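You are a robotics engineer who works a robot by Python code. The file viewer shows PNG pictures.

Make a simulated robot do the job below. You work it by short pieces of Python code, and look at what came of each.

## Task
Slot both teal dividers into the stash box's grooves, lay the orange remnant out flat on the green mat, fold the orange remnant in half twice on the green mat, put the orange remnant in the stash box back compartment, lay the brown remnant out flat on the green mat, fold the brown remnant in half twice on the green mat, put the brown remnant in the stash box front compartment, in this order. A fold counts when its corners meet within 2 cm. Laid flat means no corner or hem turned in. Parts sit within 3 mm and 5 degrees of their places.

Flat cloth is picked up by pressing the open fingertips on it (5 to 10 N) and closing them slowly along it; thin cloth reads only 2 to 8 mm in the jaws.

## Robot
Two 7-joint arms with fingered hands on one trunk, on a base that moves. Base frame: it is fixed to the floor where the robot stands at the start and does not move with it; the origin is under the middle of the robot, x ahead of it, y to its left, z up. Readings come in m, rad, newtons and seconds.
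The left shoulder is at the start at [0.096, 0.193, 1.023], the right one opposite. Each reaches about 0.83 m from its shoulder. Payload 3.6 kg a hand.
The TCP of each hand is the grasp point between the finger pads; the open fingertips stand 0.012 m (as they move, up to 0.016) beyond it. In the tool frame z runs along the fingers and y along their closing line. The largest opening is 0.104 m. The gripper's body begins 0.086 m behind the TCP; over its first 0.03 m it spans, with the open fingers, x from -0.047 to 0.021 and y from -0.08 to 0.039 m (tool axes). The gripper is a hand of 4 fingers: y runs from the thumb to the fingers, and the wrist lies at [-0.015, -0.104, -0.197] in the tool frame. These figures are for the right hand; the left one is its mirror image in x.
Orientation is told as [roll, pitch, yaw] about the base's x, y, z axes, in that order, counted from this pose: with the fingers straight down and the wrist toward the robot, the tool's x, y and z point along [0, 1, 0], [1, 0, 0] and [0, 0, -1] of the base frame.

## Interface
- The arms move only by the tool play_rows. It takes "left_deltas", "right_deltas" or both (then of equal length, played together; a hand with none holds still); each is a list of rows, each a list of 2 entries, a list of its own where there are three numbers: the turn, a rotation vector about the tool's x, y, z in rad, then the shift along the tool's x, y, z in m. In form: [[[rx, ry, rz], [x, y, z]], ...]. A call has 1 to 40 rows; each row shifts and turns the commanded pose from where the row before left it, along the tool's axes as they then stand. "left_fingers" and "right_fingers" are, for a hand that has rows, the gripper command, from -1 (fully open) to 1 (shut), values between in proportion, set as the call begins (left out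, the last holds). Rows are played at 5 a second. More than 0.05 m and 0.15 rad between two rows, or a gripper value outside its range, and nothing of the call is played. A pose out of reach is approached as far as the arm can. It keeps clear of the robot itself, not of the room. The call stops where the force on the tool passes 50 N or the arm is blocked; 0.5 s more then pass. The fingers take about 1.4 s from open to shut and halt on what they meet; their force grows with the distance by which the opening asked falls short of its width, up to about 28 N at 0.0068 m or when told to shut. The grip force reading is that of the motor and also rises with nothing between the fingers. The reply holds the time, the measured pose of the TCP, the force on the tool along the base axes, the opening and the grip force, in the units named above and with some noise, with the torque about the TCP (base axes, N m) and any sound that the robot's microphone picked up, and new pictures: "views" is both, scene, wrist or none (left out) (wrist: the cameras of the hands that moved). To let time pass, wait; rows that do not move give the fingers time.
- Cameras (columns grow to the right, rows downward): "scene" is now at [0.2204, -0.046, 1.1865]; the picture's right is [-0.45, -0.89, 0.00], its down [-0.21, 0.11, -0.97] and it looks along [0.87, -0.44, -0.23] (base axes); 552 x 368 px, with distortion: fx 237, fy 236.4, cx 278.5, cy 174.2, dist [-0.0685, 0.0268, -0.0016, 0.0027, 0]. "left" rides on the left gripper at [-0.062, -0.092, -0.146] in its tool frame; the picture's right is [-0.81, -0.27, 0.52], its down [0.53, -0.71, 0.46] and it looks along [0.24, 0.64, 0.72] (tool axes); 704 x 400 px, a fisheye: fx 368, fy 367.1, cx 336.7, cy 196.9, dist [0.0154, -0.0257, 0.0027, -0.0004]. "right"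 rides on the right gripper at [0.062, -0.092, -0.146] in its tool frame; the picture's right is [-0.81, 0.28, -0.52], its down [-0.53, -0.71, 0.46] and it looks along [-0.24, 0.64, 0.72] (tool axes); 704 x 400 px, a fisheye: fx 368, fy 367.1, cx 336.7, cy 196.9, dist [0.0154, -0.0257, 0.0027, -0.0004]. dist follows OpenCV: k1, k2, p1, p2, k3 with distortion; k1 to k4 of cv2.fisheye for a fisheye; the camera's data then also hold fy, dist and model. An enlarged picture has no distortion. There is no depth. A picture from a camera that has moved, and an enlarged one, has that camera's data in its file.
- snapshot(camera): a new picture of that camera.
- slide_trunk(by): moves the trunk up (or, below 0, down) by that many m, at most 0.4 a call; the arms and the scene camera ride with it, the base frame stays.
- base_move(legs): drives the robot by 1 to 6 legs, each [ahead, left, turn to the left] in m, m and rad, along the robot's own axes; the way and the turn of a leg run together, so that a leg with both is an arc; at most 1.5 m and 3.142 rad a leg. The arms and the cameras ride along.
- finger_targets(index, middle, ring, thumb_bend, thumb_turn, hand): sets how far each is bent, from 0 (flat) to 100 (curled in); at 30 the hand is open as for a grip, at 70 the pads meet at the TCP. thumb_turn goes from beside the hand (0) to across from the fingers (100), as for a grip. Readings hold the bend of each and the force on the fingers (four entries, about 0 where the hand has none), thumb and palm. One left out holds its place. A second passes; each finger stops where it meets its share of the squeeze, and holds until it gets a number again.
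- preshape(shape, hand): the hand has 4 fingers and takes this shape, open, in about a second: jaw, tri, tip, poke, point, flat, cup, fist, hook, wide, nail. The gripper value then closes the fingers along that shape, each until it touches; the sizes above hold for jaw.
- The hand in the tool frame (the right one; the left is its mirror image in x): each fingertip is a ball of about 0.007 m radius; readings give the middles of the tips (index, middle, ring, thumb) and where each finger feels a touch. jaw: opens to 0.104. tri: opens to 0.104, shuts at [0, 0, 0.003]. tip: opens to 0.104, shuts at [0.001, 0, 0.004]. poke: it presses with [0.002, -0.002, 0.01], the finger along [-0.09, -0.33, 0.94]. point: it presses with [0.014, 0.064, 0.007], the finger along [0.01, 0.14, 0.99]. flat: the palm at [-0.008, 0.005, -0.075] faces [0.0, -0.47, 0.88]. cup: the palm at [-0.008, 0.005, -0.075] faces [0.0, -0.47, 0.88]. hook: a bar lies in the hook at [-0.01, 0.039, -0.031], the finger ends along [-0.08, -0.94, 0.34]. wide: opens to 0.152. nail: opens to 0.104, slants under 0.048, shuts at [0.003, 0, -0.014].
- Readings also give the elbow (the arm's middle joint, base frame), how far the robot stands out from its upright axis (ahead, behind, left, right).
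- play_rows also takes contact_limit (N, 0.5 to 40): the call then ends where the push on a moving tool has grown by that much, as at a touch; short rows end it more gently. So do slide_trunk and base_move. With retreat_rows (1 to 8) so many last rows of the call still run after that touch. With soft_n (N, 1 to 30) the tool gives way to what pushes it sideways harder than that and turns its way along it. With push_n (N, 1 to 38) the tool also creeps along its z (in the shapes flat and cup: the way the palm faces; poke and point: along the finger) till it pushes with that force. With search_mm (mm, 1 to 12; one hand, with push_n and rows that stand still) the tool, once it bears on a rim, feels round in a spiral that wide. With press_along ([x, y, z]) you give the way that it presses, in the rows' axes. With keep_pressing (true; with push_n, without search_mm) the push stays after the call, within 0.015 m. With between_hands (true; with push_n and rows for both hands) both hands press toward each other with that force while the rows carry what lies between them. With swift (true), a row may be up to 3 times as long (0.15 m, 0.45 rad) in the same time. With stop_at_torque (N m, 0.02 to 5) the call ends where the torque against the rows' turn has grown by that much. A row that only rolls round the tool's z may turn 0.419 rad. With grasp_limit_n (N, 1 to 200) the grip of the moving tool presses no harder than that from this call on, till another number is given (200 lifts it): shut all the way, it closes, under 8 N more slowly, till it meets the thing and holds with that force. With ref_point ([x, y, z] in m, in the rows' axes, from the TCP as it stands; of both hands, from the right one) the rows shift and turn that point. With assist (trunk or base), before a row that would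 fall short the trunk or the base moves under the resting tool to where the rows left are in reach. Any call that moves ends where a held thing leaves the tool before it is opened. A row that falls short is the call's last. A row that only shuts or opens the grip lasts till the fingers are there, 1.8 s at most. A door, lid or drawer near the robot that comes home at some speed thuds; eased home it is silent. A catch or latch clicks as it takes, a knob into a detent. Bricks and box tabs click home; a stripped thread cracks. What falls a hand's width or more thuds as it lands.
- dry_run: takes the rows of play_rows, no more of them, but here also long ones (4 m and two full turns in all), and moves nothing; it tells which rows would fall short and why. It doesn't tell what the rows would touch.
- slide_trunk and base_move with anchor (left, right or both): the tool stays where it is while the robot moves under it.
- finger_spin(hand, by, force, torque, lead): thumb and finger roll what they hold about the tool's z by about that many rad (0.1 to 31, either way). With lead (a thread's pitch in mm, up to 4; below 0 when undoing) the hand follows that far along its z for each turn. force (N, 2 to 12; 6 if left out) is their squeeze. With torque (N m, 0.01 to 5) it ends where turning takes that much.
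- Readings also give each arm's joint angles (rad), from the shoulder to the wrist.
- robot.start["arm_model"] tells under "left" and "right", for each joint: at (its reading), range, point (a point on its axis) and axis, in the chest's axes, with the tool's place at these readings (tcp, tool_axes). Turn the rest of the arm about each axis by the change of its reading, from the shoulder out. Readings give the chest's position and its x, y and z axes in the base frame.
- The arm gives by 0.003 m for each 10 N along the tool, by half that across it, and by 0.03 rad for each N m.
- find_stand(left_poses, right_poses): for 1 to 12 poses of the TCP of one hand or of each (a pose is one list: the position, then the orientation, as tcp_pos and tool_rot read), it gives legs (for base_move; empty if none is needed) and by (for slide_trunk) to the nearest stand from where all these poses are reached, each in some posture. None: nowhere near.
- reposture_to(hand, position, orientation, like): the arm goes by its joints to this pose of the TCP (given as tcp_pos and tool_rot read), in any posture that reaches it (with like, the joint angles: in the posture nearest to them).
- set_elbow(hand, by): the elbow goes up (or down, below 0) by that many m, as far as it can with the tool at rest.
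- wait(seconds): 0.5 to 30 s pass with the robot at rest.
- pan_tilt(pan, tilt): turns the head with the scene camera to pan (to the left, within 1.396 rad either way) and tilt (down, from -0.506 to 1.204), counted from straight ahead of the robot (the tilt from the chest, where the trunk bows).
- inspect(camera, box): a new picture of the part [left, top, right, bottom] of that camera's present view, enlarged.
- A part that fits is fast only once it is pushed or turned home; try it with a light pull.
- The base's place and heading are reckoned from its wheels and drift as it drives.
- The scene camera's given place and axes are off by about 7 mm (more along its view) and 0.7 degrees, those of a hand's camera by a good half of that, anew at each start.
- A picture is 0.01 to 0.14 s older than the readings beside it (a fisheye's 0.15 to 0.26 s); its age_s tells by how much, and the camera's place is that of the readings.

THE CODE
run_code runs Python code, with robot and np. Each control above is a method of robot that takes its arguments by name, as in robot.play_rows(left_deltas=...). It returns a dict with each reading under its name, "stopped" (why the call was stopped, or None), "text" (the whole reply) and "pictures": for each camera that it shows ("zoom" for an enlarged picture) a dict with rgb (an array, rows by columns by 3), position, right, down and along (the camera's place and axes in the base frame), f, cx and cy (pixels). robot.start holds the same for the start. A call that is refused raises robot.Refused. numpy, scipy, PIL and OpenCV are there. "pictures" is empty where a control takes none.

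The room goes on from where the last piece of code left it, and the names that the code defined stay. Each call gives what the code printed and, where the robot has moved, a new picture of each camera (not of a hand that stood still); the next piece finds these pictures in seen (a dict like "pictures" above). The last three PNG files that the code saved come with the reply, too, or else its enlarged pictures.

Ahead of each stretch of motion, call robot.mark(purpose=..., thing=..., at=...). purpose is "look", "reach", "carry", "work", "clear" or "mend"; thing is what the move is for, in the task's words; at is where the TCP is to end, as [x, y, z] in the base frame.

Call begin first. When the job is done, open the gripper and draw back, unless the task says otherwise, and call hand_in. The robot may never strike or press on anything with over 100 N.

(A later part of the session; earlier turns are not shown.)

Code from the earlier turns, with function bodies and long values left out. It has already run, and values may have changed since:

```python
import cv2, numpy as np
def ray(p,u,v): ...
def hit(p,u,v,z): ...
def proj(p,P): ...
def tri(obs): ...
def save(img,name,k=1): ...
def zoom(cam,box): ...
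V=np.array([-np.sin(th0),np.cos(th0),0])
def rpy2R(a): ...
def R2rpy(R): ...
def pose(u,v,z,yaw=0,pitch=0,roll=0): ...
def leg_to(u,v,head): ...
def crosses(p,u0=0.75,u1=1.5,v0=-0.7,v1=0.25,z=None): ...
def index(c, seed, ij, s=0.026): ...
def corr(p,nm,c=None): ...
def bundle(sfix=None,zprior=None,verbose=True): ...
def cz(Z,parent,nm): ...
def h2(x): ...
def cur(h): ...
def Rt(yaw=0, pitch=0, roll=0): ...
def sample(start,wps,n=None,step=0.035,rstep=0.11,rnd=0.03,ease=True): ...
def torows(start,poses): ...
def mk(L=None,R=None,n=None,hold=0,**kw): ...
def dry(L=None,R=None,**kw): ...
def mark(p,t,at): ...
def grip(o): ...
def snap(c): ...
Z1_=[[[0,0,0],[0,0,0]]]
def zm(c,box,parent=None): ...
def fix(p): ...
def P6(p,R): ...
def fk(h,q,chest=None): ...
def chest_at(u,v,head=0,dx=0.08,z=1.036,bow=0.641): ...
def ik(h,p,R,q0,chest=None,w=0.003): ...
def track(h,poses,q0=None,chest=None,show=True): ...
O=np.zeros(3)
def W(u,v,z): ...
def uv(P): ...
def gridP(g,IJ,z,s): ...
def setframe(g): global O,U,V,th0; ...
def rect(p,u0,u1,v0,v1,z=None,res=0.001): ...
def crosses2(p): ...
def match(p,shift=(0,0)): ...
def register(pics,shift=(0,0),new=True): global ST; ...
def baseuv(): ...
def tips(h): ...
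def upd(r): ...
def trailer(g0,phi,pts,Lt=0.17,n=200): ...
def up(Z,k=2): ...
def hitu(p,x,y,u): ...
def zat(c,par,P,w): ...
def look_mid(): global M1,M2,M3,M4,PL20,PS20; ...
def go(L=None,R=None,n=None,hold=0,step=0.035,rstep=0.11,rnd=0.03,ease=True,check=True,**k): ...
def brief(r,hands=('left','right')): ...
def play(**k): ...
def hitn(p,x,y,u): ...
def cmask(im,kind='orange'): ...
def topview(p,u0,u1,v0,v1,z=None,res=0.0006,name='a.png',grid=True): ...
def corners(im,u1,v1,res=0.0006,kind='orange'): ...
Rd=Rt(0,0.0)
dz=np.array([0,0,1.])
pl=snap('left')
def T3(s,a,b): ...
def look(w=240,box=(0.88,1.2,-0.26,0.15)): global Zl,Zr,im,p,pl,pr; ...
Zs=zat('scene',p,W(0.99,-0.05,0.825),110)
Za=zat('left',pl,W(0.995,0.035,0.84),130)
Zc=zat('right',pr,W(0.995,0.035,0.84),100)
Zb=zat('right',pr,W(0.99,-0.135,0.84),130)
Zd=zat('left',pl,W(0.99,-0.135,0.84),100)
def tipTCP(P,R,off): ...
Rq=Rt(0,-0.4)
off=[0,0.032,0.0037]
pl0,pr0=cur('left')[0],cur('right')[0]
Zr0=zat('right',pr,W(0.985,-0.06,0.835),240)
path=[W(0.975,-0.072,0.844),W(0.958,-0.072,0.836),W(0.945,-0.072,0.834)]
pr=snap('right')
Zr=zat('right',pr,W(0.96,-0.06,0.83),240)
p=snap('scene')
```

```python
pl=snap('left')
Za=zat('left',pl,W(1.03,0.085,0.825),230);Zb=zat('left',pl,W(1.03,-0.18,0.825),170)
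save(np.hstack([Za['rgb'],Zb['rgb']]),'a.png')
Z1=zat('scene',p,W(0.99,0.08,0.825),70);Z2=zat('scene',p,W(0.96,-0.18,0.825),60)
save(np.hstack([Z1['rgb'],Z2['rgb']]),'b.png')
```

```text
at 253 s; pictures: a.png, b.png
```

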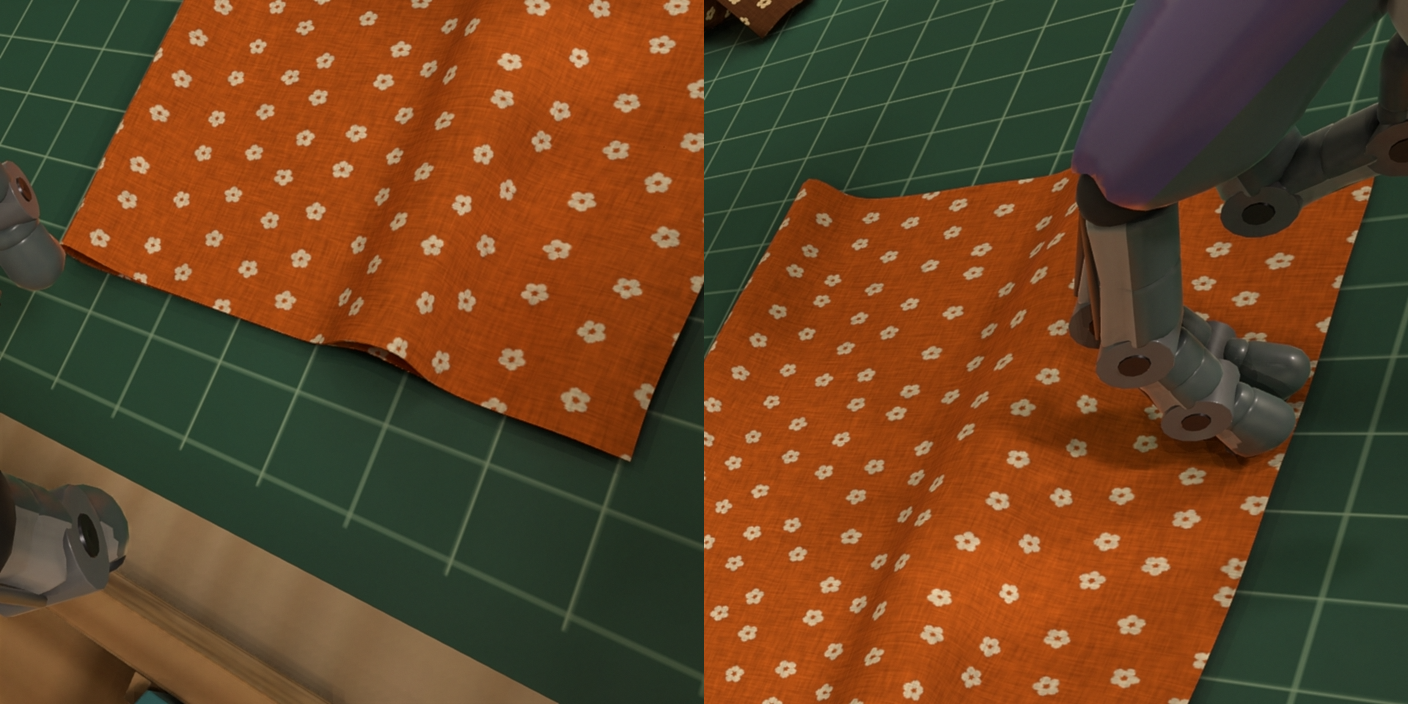

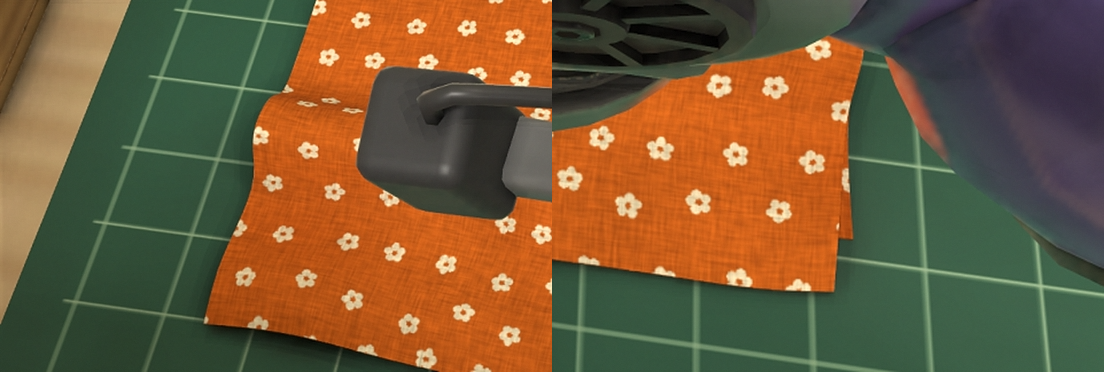

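```python
RL=Rt(-np.pi/2,0)
dry(L=[(W(1.012,0.068,0.87),RL),(W(1.012,0.068,0.828),RL),(W(1.01,-0.05,0.94),RL),(W(1.005,-0.17,0.84),RL),(W(1.005,-0.18,0.92),RL)])
dry(R=[(W(0.92,-0.08,0.88),Rq),(W(0.99,-0.32,0.90),Rt(1.1,0))])
print([uv(hit(Za,x,y,z)).round(4) for x,y,z in[(629,461,0.823),(62,246,0.828),(385,345,0.833),(325,343,0.823),(450,395,0.823)]])
X,e=tri([(Za,398,345),(Z1,260,135)]);print(uv(X),e)
X,e=tri([(Za,629,461),(Z1,204,323)]);print(uv(X),e)
X,e=tri([(Za,316,340),(Z1,288,89)]);print(uv(X),e)
print([uv(hit(Z2,x-552,y,z)).round(4) for x,y,z in[(834,292,0.823),(853,239,0.821)]])
```

```text
left hand would fall short: row 23, 24, 25, 26 (row 23: the arm would meet the other arm; short by 0.007 m and 0.0 rad; the last pose is in reach with the trunk moved by -0.05 m; with assist the robot looks for a place from which the rows are in reach)
left fingertips at the last pose, as now bent (base frame): [[0.722, -0.717, 0.915], [0.737, -0.726, 0.915], [0.771, -0.704, 0.975], [0.762, -0.67, 0.916]]
every row is in reach
right fingertips at the last pose, as now bent (base frame): [[0.68, -0.782, 0.897], [0.689, -0.797, 0.897], [0.663, -0.83, 0.956], [0.628, -0.822, 0.898]]
[array([0.9453, 0.0922, 0.823 ]), array([1.1165, 0.0853, 0.828 ]), array([1.0016, 0.0859, 0.833 ]), array([1.0202, 0.0879, 0.823 ]), array([0.9852, 0.0908, 0.823 ])]
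[0.9973 0.0863 0.8396] [0.0009, 0.0009]
[0.9463 0.0914 0.8223] [0.0011, 0.0011]
[1.0237 0.0876 0.8234] [0.001, 0.001]
[array([ 0.936, -0.181,  0.823]), array([ 0.9502, -0.1864,  0.821 ])]
at 253 s; pictures: scene
```

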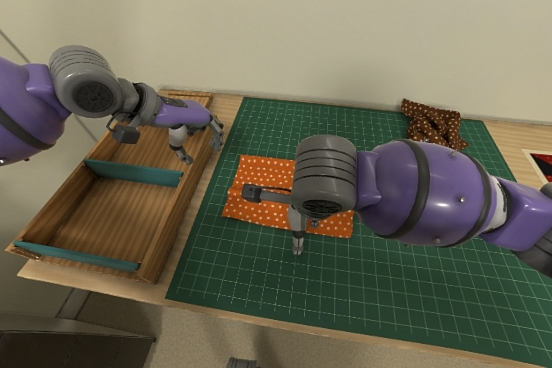

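```python
RLa=Rt(-np.pi/2,0.45);offT=[0,-0.0307,0.003]
thumb0=W(0.999,0.103,0.836)
pr0=cur('right')[0]
mark('reach','orange remnant, left edge',tipTCP(thumb0,RLa,offT))
r=go(L=[(W(1.01,0.10,0.90),Rt(-1.3,0.25)),(tipTCP(thumb0,RLa,offT),RLa)],R=[(pr0+0.035*dz-0.01*V,Rq),(W(0.99,-0.33,0.90),Rt(1.1,0))],right_fingers=grip(0.046),rnd=0.02)
tips('left')
pl=snap('left');pr=snap('right');p=snap('scene')
Za=zat('left',pl,W(1.0,0.08,0.83),200);Zb=zat('right',pr,W(1.03,-0.185,0.825),280)
save(np.hstack([Za['rgb'],Zb['rgb']]),'a.png');im=topview(p,0.88,1.2,-0.26,0.15,res=0.0005,name='b.png')
```

```text
t 256.6 stopped None
left [0.9999 0.0772 0.8511] F [0.0, -0.2, -0.5] open 0.0457 gf 0.0 ff [0.0, 0.0, 0.0, 0.0, 0.0, 0.0] elb [0.76 0.38 1.05] q [ 1.2   1.05 -1.05  1.66  2.3  -1.   -1.52]
right [ 0.9893 -0.3309  0.9015] F [0.4, -0.1, 0.3] open 0.0457 gf 0.1 ff [0.0, 0.1, 0.0, 0.0, 0.1, 0.0] elb [ 0.7  -0.57  1.14] q [ 1.5   1.38 -1.22  2.    1.78 -0.88 -0.65]
tips uv [[0.9909, 0.0481, 0.861], [1.0096, 0.0482, 0.8606], [1.0244, 0.1075, 0.899], [1.0001, 0.1033, 0.8352]]
at 257 s; pictures: scene, right, left, a.png, b.png
```

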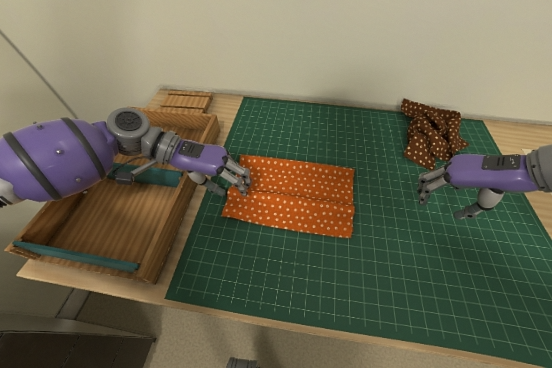

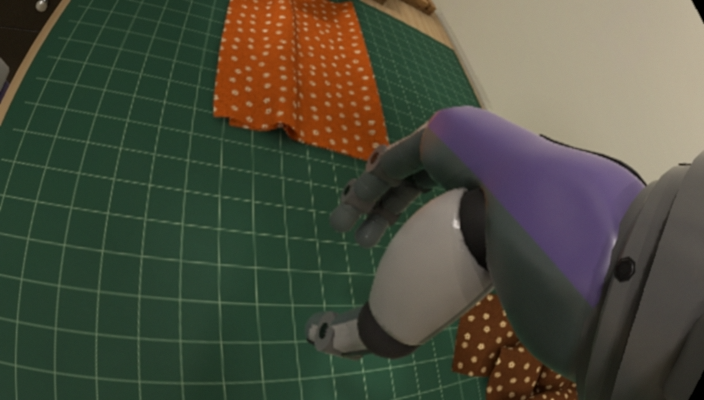

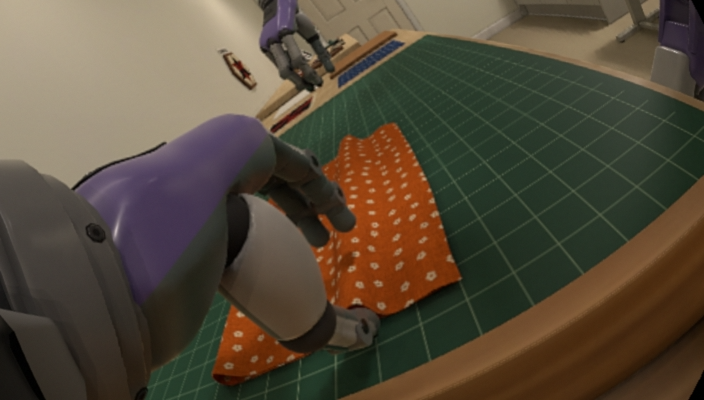

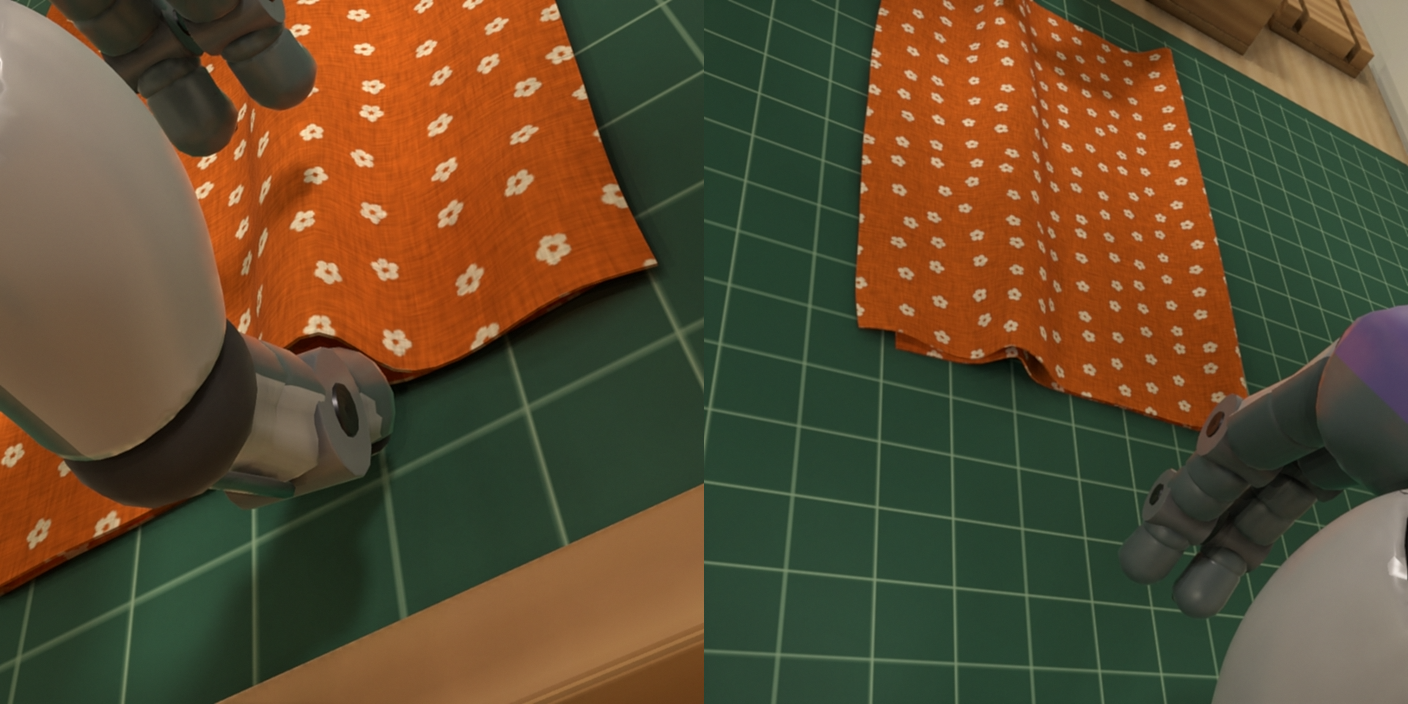

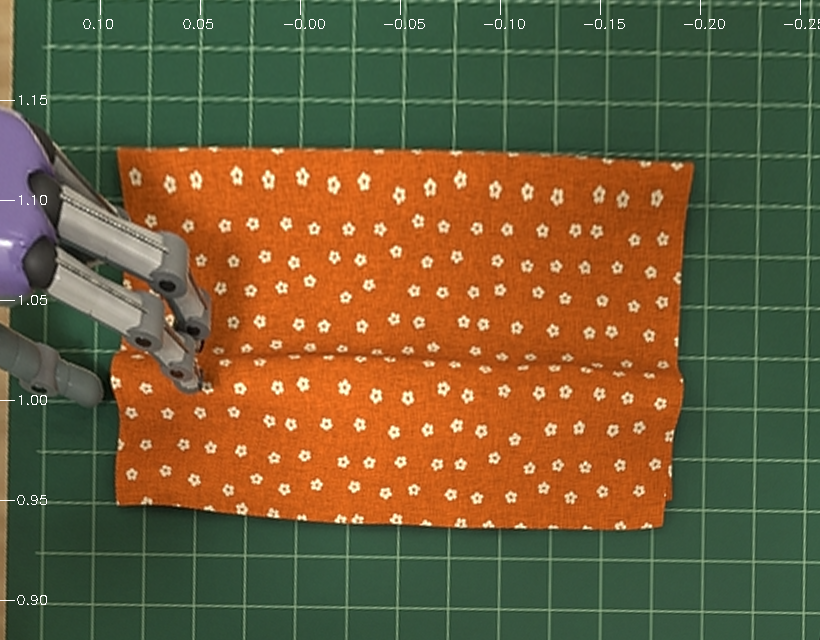

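```python
RLa=Rt(-np.pi/2,0.38)
g0=tipTCP(W(0.9985,0.086,0.8278),RLa,offT)
mark('reach','orange remnant, left edge',g0)
r=go(L=[(tipTCP(W(0.9985,0.099,0.829),RLa,offT),RLa),(g0,RLa)],n=4,rnd=0.002,contact_limit=4)
tips('left')
pl=snap('left');Za=zat('left',pl,W(1.0,0.075,0.83),160)
mark('work','orange remnant, second fold',g0)
r=play(left_deltas=Z1_*7,left_fingers=1,grasp_limit_n=7)
tips('left')
pl=snap('left');p=snap('scene');Zb=zat('left',pl,W(1.0,0.07,0.83),160)
save(np.hstack([Za['rgb'],Zb['rgb']]),'a.png');Z=zat('scene',p,W(1.01,0.06,0.83),100);save(Z['rgb'],'b.png',2)
```

```text
t 258.1 stopped None
left [0.9976 0.0582 0.8451] F [2.0, 0.3, 3.6] open 0.0457 gf 0.1 ff [0.1, 0.1, 0.1, 0.0, 3.8, 0.1] elb [0.77 0.37 1.05] q [ 1.24  1.03 -1.1   1.71  2.17 -0.94 -1.39]
tips uv [[0.9887, 0.0285, 0.8528], [1.0074, 0.0287, 0.8524], [1.0219, 0.0849, 0.8951], [0.9977, 0.0855, 0.8312]]
touch [None, None, None, [0.9951, 0.0859, 0.8214]]
t 260.9 stopped None
left [0.9978 0.0584 0.8432] F [-0.4, 0.5, -0.6] open 0.0 gf 7.1 ff [0.1, 0.0, 0.0, 0.0, 0.0, 0.0] elb [0.77 0.37 1.05] q [ 1.24  1.02 -1.1   1.71  2.17 -0.94 -1.39]
tips uv [[0.9886, 0.0578, 0.84], [1.0073, 0.0529, 0.8399], [1.0228, 0.0876, 0.8973], [0.9967, 0.0589, 0.8384]]
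at 261 s; pictures: scene, left, a.png, b.png
```

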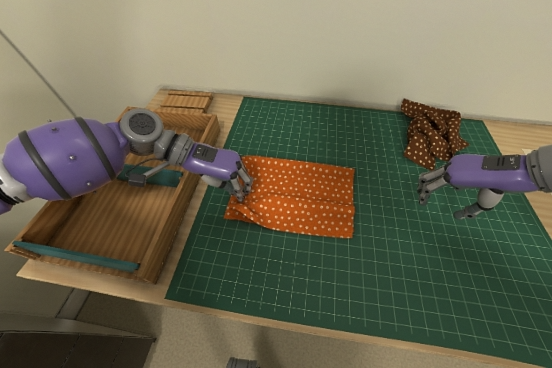

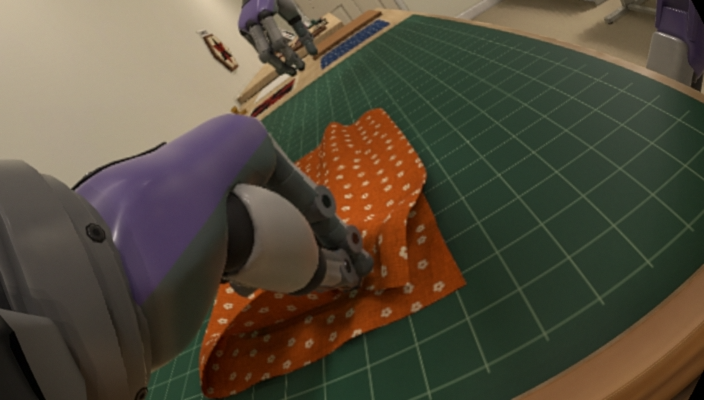

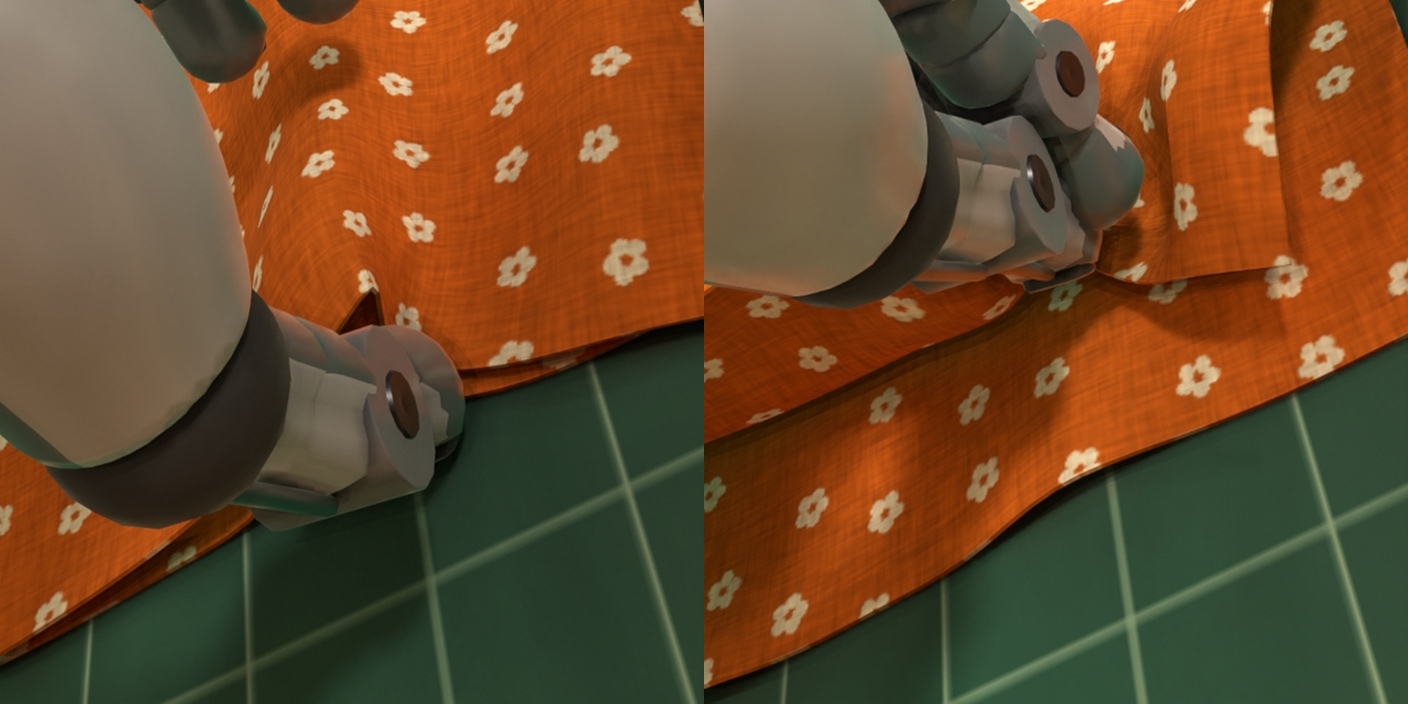

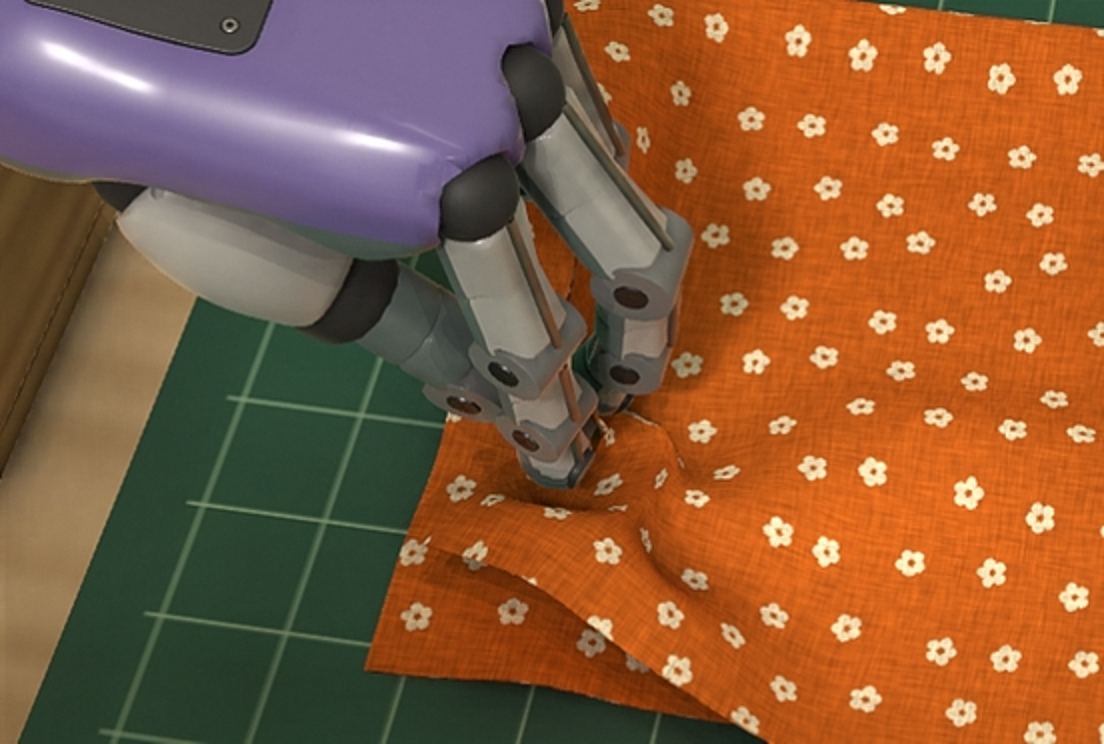

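```python
pl0=cur('left')[0]
mark('mend','orange remnant, left edge',pl0+0.012*V+0.006*dz)
r=go(L=[(pl0+0.012*V+0.006*dz,RLa)],n=3,hold=2,left_fingers=grip(0.046))
tips('left')
def lookL(P=None,w=260,ws=150):
    global pl,p,Za,Z,im
    P=cur('left')[0] if P is None else P
    pl=snap('left');p=snap('scene');Za=zat('left',pl,P,w);save(Za['rgb'],'a.png')
    im=topview(p,0.88,1.2,-0.26,0.15,res=0.0005,name='b.png')
lookL(W(1.01,0.075,0.83),300)
```

```text
t 262.3 stopped None
left [0.9969 0.0693 0.8482] F [0.3, -0.9, -0.1] open 0.045 gf 0.0 ff [0.0, 0.0, 0.1, 0.1, 0.0, 0.0] elb [0.76 0.38 1.05] q [ 1.23  1.05 -1.08  1.7   2.19 -0.96 -1.41]
tips uv [[0.9877, 0.0404, 0.8557], [1.0062, 0.04, 0.8557], [1.0215, 0.0964, 0.8972], [0.9968, 0.0978, 0.8331]]
at 262 s; pictures: scene, left, a.png, b.png
```

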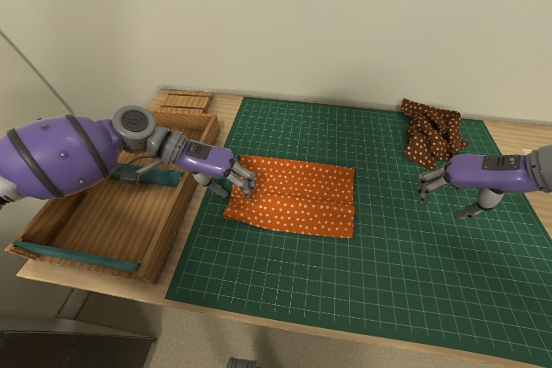

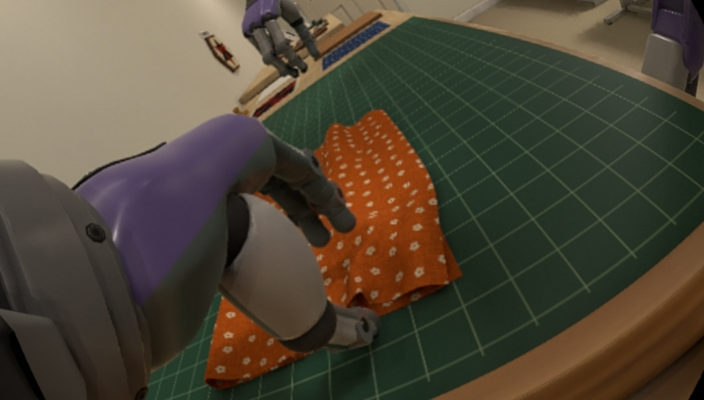

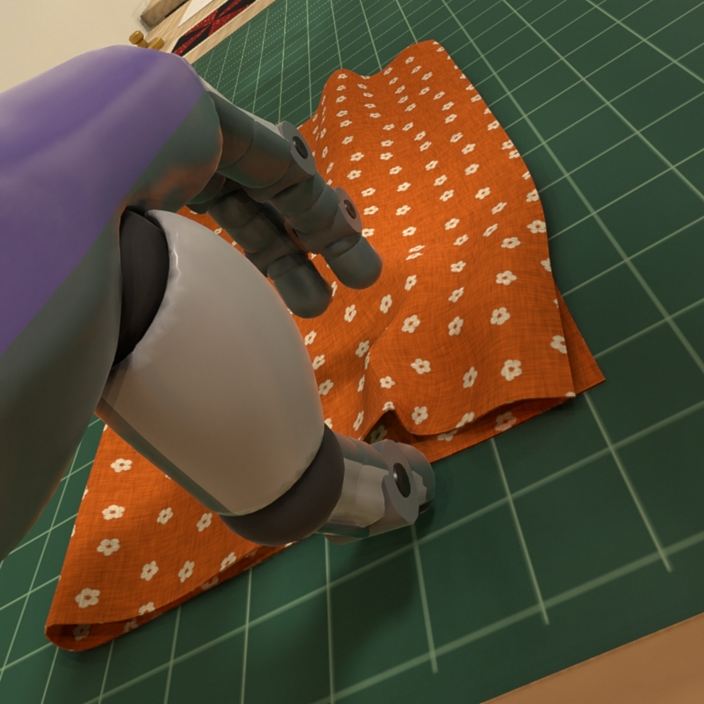

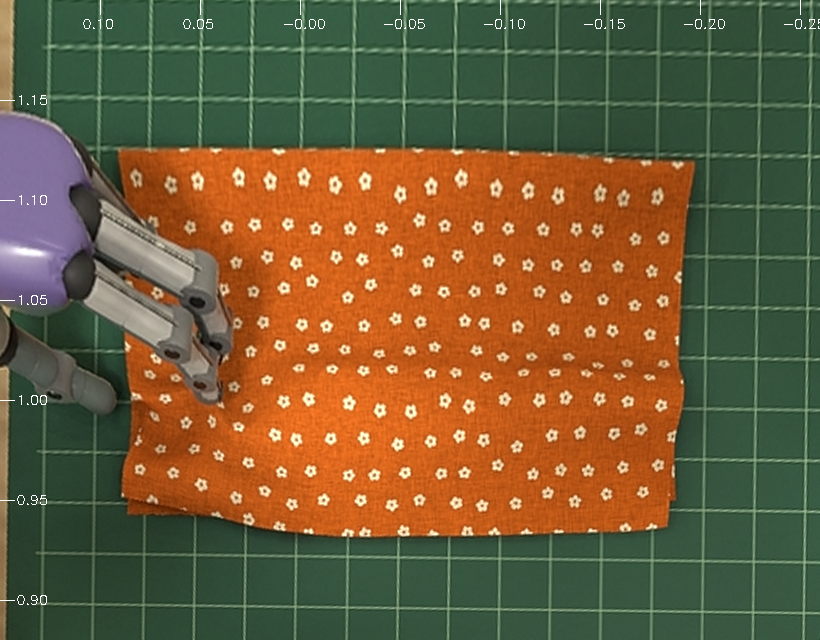

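```python
pr=snap('right')
Zb=zat('right',pr,W(1.03,-0.19,0.825),190);Zc=zat('left',pl,W(1.11,0.088,0.83),110)
save(np.hstack([Zb['rgb'],Zc['rgb']]),'a.png')
Z=zat('scene',p,W(1.035,-0.18,0.825),110);save(Z['rgb'],'b.png',2)
```

```text
at 262 s; pictures: a.png, b.png
```

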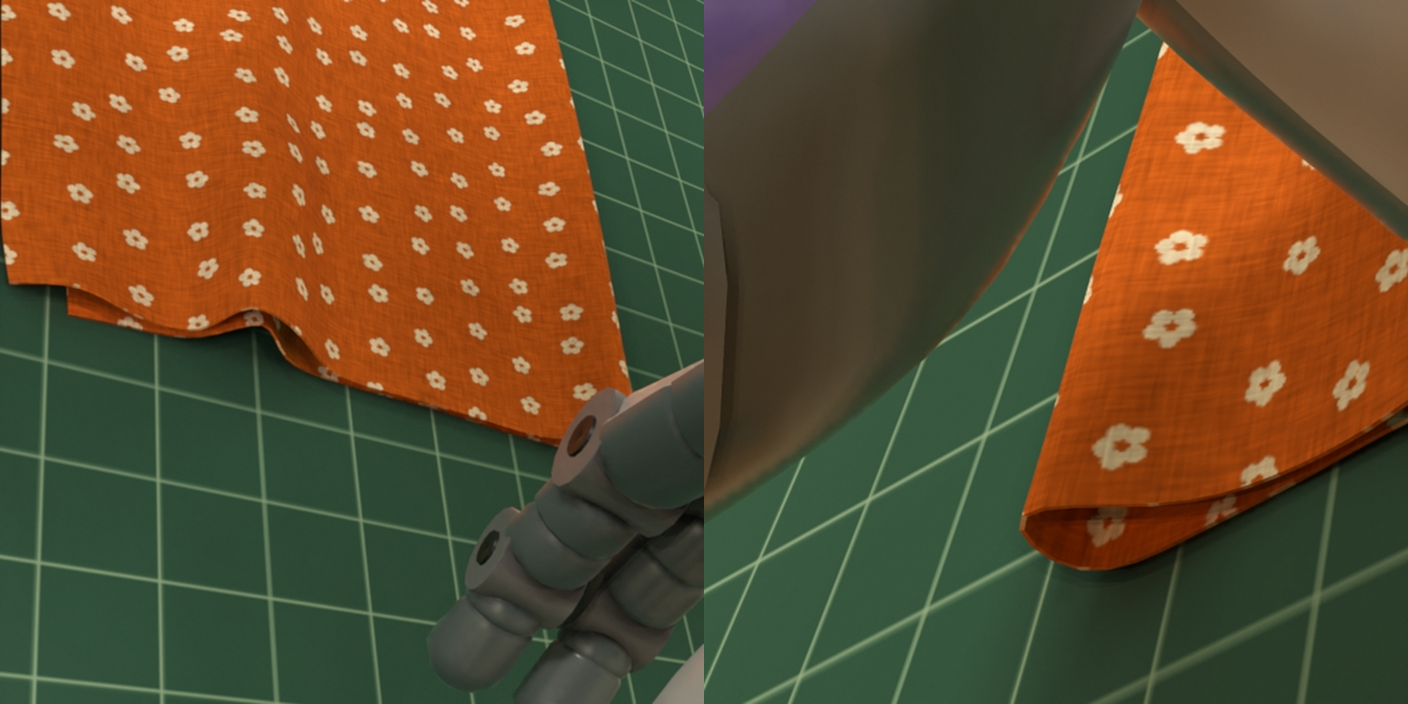

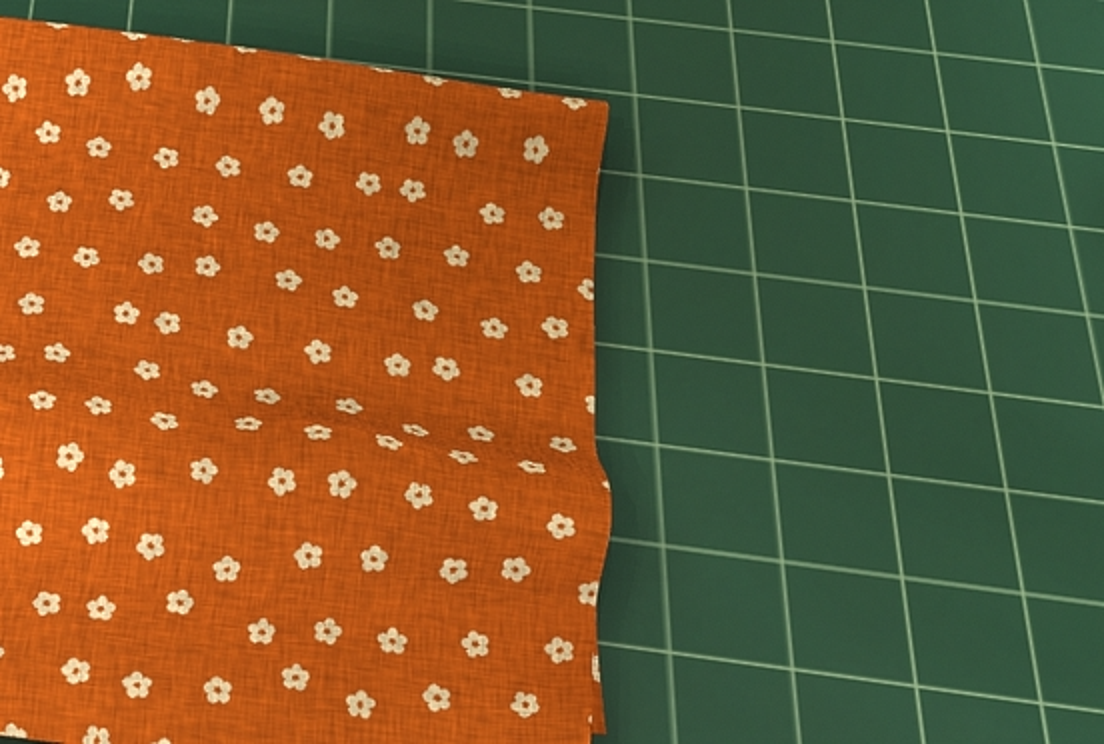

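```python
gR=W(1.006,-0.176,0.829)
pl0=cur('left')[0]
Lpark=(W(1.04,0.235,0.95),Rt(-1.35,0.1))
dry(R=[(gR+0.04*dz,Rd),(gR,Rd),(W(1.01,-0.05,0.945),Rd),(W(1.012,-0.05,0.945),Rt(0,0,0.0))])
for ro in(0.35,-0.35): print(ro,uv(O+Rt(0,0,ro)[:,2]).round(2))
mark('reach','orange remnant, right edge',gR)
r=go(L=[(pl0+0.07*dz+0.02*V,RLa),Lpark],R=[(gR+0.055*dz-0.02*V,Rt(0.1,0)),(gR+0.017*dz,Rd)],right_fingers=grip(0.038),rnd=0.02)
tips('right')
pr=snap('right');Zb=zat('right',pr,gR,200);save(Zb['rgb'],'a.png')
```

```text
every row is in reach
right fingertips at the last pose, as now bent (base frame): [[0.851, -0.598, 0.941], [0.841, -0.612, 0.941], [0.802, -0.606, 1.0], [0.795, -0.572, 0.942]]
0.35 [ 0.    0.34 -0.94]
-0.35 [-0.   -0.34 -0.94]
t 265.5 stopped None
left [1.0404 0.2359 0.9495] F [0.2, -1.2, 0.8] open 0.045 gf 0.2 ff [0.0, 0.1, 0.1, 0.1, 0.0, 0.0] elb [0.74 0.41 1.13] q [ 1.53  1.27 -1.05  1.58  2.09 -1.26 -1.16]
right [ 1.0028 -0.1759  0.844 ] F [-0.2, -0.2, -0.3] open 0.0376 gf 0.2 ff [0.0, 0.0, 0.1, 0.0, 0.0, 0.0] elb [ 0.82 -0.47  1.04] q [ 1.38  0.79 -1.34  2.25  0.42 -1.51  1.36]
tips uv [[1.0286, -0.1678, 0.8393], [1.0282, -0.1848, 0.8395], [0.9968, -0.2009, 0.8983], [0.9755, -0.1759, 0.8406]]
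at 266 s; pictures: scene, right, left, a.png
```

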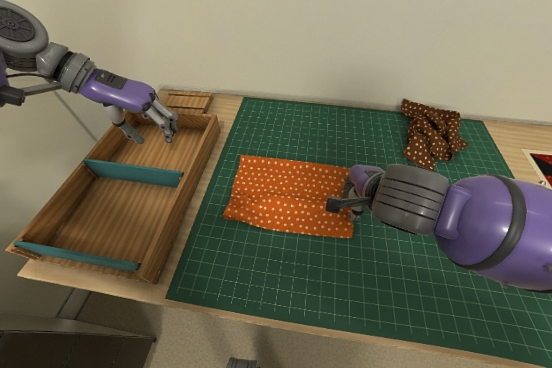

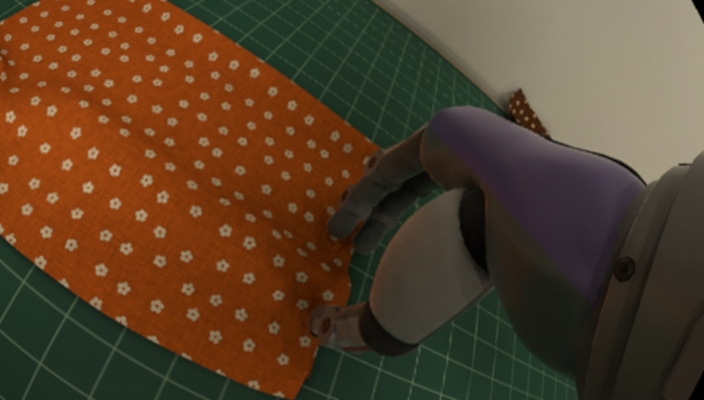

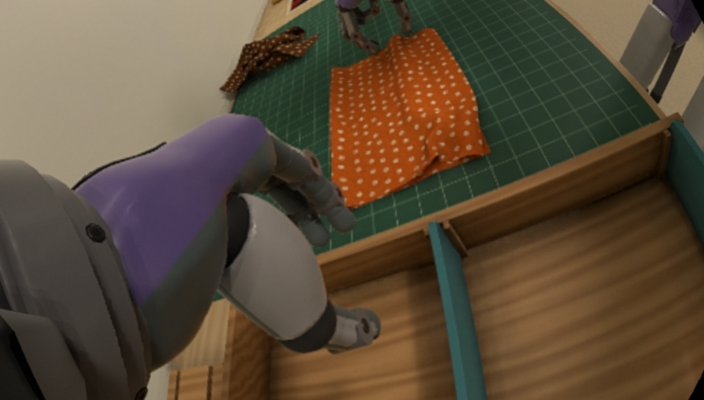

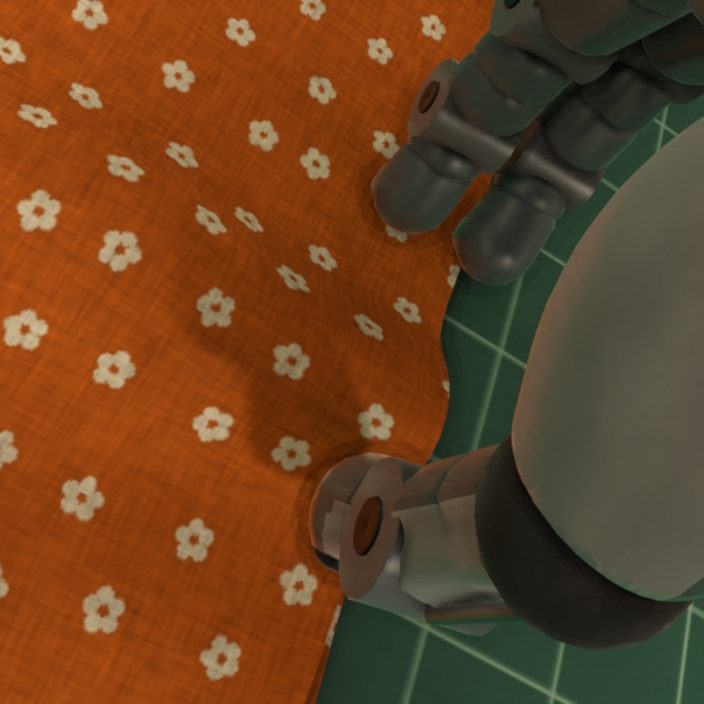

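```python
print([uv(hit(Zb,x,y,z)).round(4) for x,y,z in[(459,275,0.823),(448,390,0.836),(340,605,0.823)]])
gR=W(1.0035,-0.174,0.829)
mark('reach','orange remnant, right edge',gR)
r=go(R=[(gR+0.008*dz,Rd),(gR,Rd)],n=3,rnd=0.002,contact_limit=3)
mark('work','orange remnant, second fold',gR)
r=play(right_deltas=Z1_*2,push_n=5)
r=play(right_deltas=Z1_*9,right_fingers=1,grasp_limit_n=7,push_n=5)
tips('right')
pr=snap('right');Zb=zat('right',pr,gR,220);pl=snap('left');Za=zat('left',pl,gR,120);save(np.hstack([Zb['rgb'],Za['rgb']]),'a.png')
p=snap('scene');im=topview(p,0.88,1.2,-0.26,0.15,res=0.0005,name='b.png')
```

```text
[array([ 1.03  , -0.1936,  0.823 ]), array([ 1.0001, -0.1915,  0.836 ]), array([ 0.9661, -0.1903,  0.823 ])]
t 267.0 stopped stopped in row 3 (right hand): the force on the tool changed by as much as was asked; the commanded pose now lies on the row's line, as far along as the tool got
right [ 1.0044 -0.1736  0.8337] F [0.1, -0.3, 0.7] open 0.039 gf 0.2 ff [0.0, 0.1, 0.1, 0.0, 0.1, 0.0] elb [ 0.81 -0.47  1.03] q [ 1.36  0.78 -1.35  2.22  0.38 -1.49  1.36]
t 268.0 stopped None
right [ 1.0061 -0.1731  0.8329] F [0.9, -1.5, 8.5] open 0.0339 gf 0.0 ff [0.1, 0.0, 0.0, 0.0, 0.0, 0.0] elb [ 0.81 -0.47  1.03] q [ 1.35  0.78 -1.35  2.22  0.38 -1.48  1.36]
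t 270.4 stopped None
right [ 1.0054 -0.1739  0.8354] F [-1.2, -0.4, 5.6] open 0.0001 gf 7.1 ff [0.0, 0.0, 0.0, 0.0, 0.1, 0.0] elb [ 0.81 -0.47  1.03] q [ 1.36  0.78 -1.35  2.22  0.38 -1.49  1.36]
tips uv [[1.0072, -0.1647, 0.8318], [1.0085, -0.1831, 0.831], [0.9982, -0.1987, 0.8951], [0.9916, -0.174, 0.8315]]
at 271 s; pictures: scene, right, a.png, b.png
```

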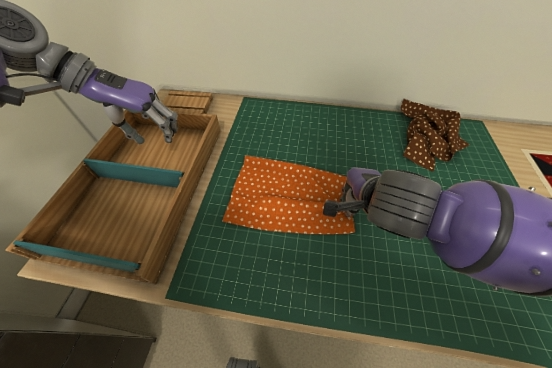

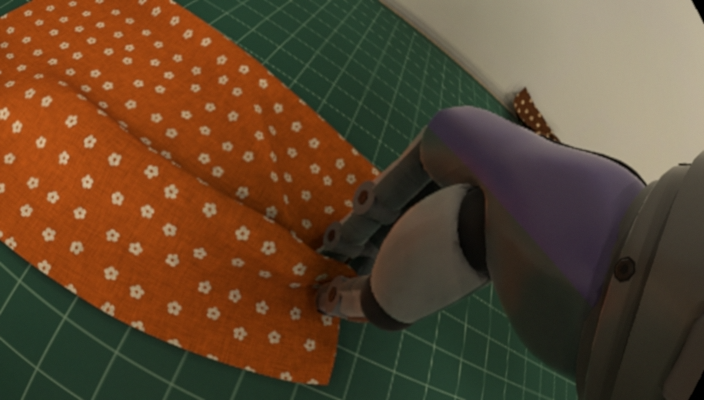

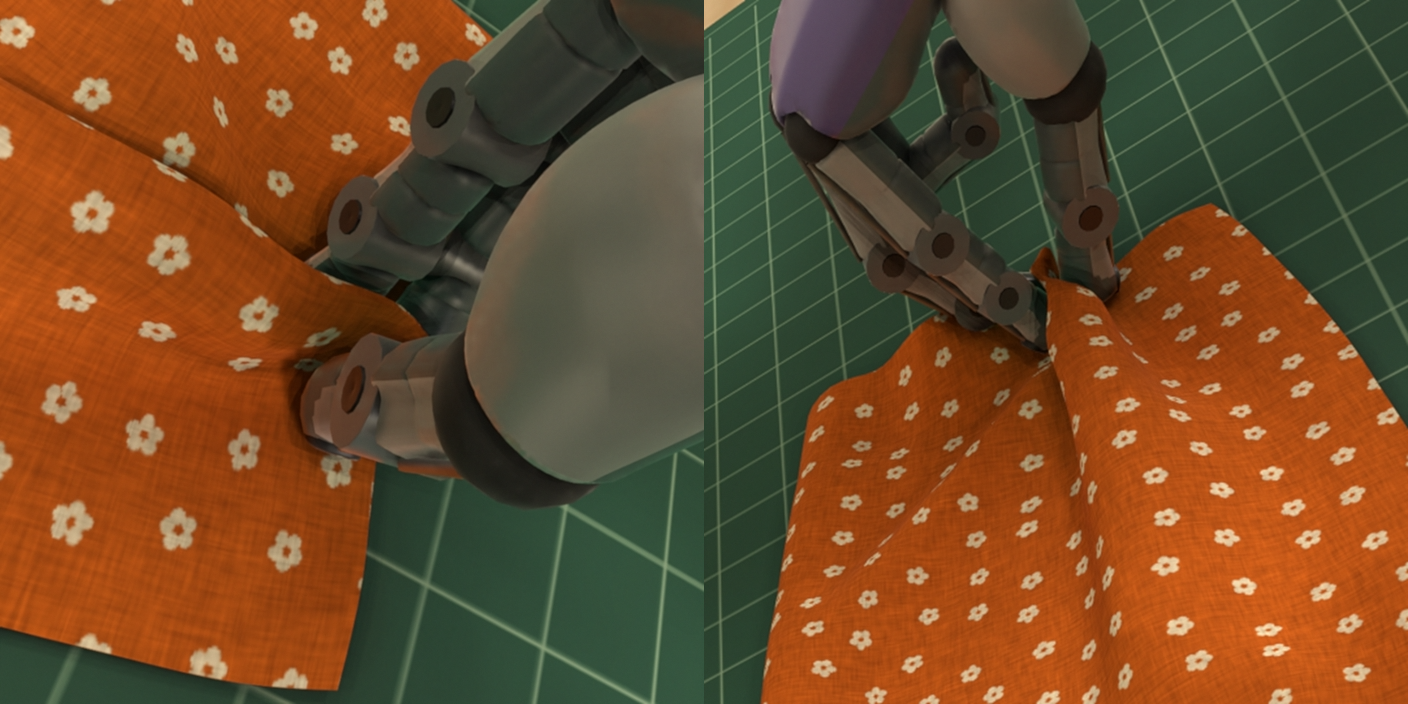

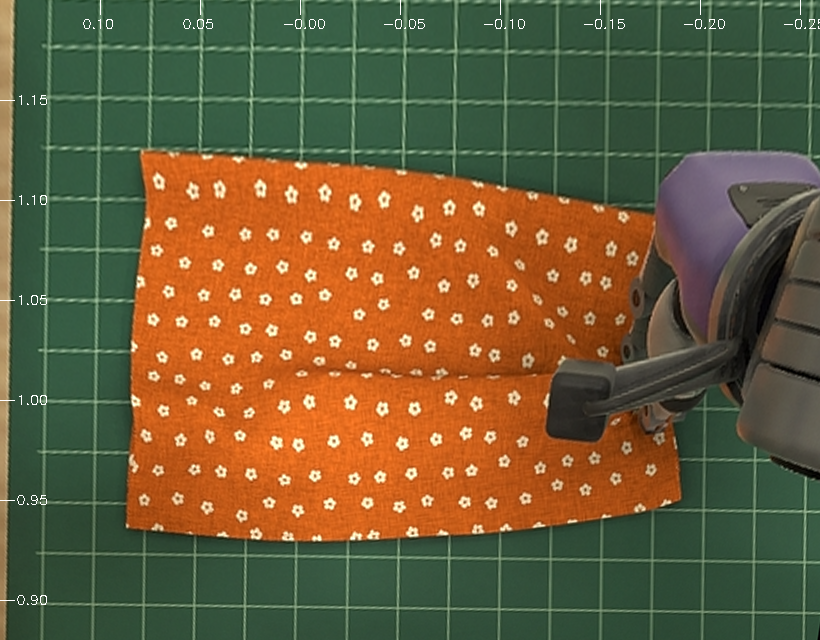

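```python
mark('work','orange remnant, second fold',W(1.008,-0.075,0.935))
r=go(R=[(W(1.005,-0.17,0.85),Rd),(W(1.008,-0.075,0.935),Rt(0,0,-0.1))],step=0.022,rnd=0.012,grasp_limit_n=10,hold=1)
tips('right')
def lookR(w=260,wl=220,box=(0.88,1.2,-0.26,0.15)):
    global pr,pl,p,Za,Zb,im,Zs
    P=cur('right')[0]-0.02*dz
    pr=snap('right');Zb=zat('right',pr,P,w);pl=snap('left');Za=zat('left',pl,P,wl);save(np.hstack([Zb['rgb'],Za['rgb']]),'a.png')
    p=snap('scene');im=topview(p,*box,res=0.0005,name='b.png')
lookR()
```

```text
t 272.9 stopped None
right [ 1.0066 -0.0767  0.9322] F [0.0, -0.4, -0.2] open 0.0001 gf 9.7 ff [0.0, 0.1, 0.1, 0.0, 0.0, 0.1] elb [ 0.91 -0.35  1.06] q [ 1.64  0.37 -1.34  2.14  0.61 -1.92  1.43]
tips uv [[1.0084, -0.0679, 0.9277], [1.0087, -0.0865, 0.9297], [1.0018, -0.0945, 1.0], [0.9935, -0.0766, 0.9281]]
at 273 s; pictures: scene, right, a.png, b.png
```

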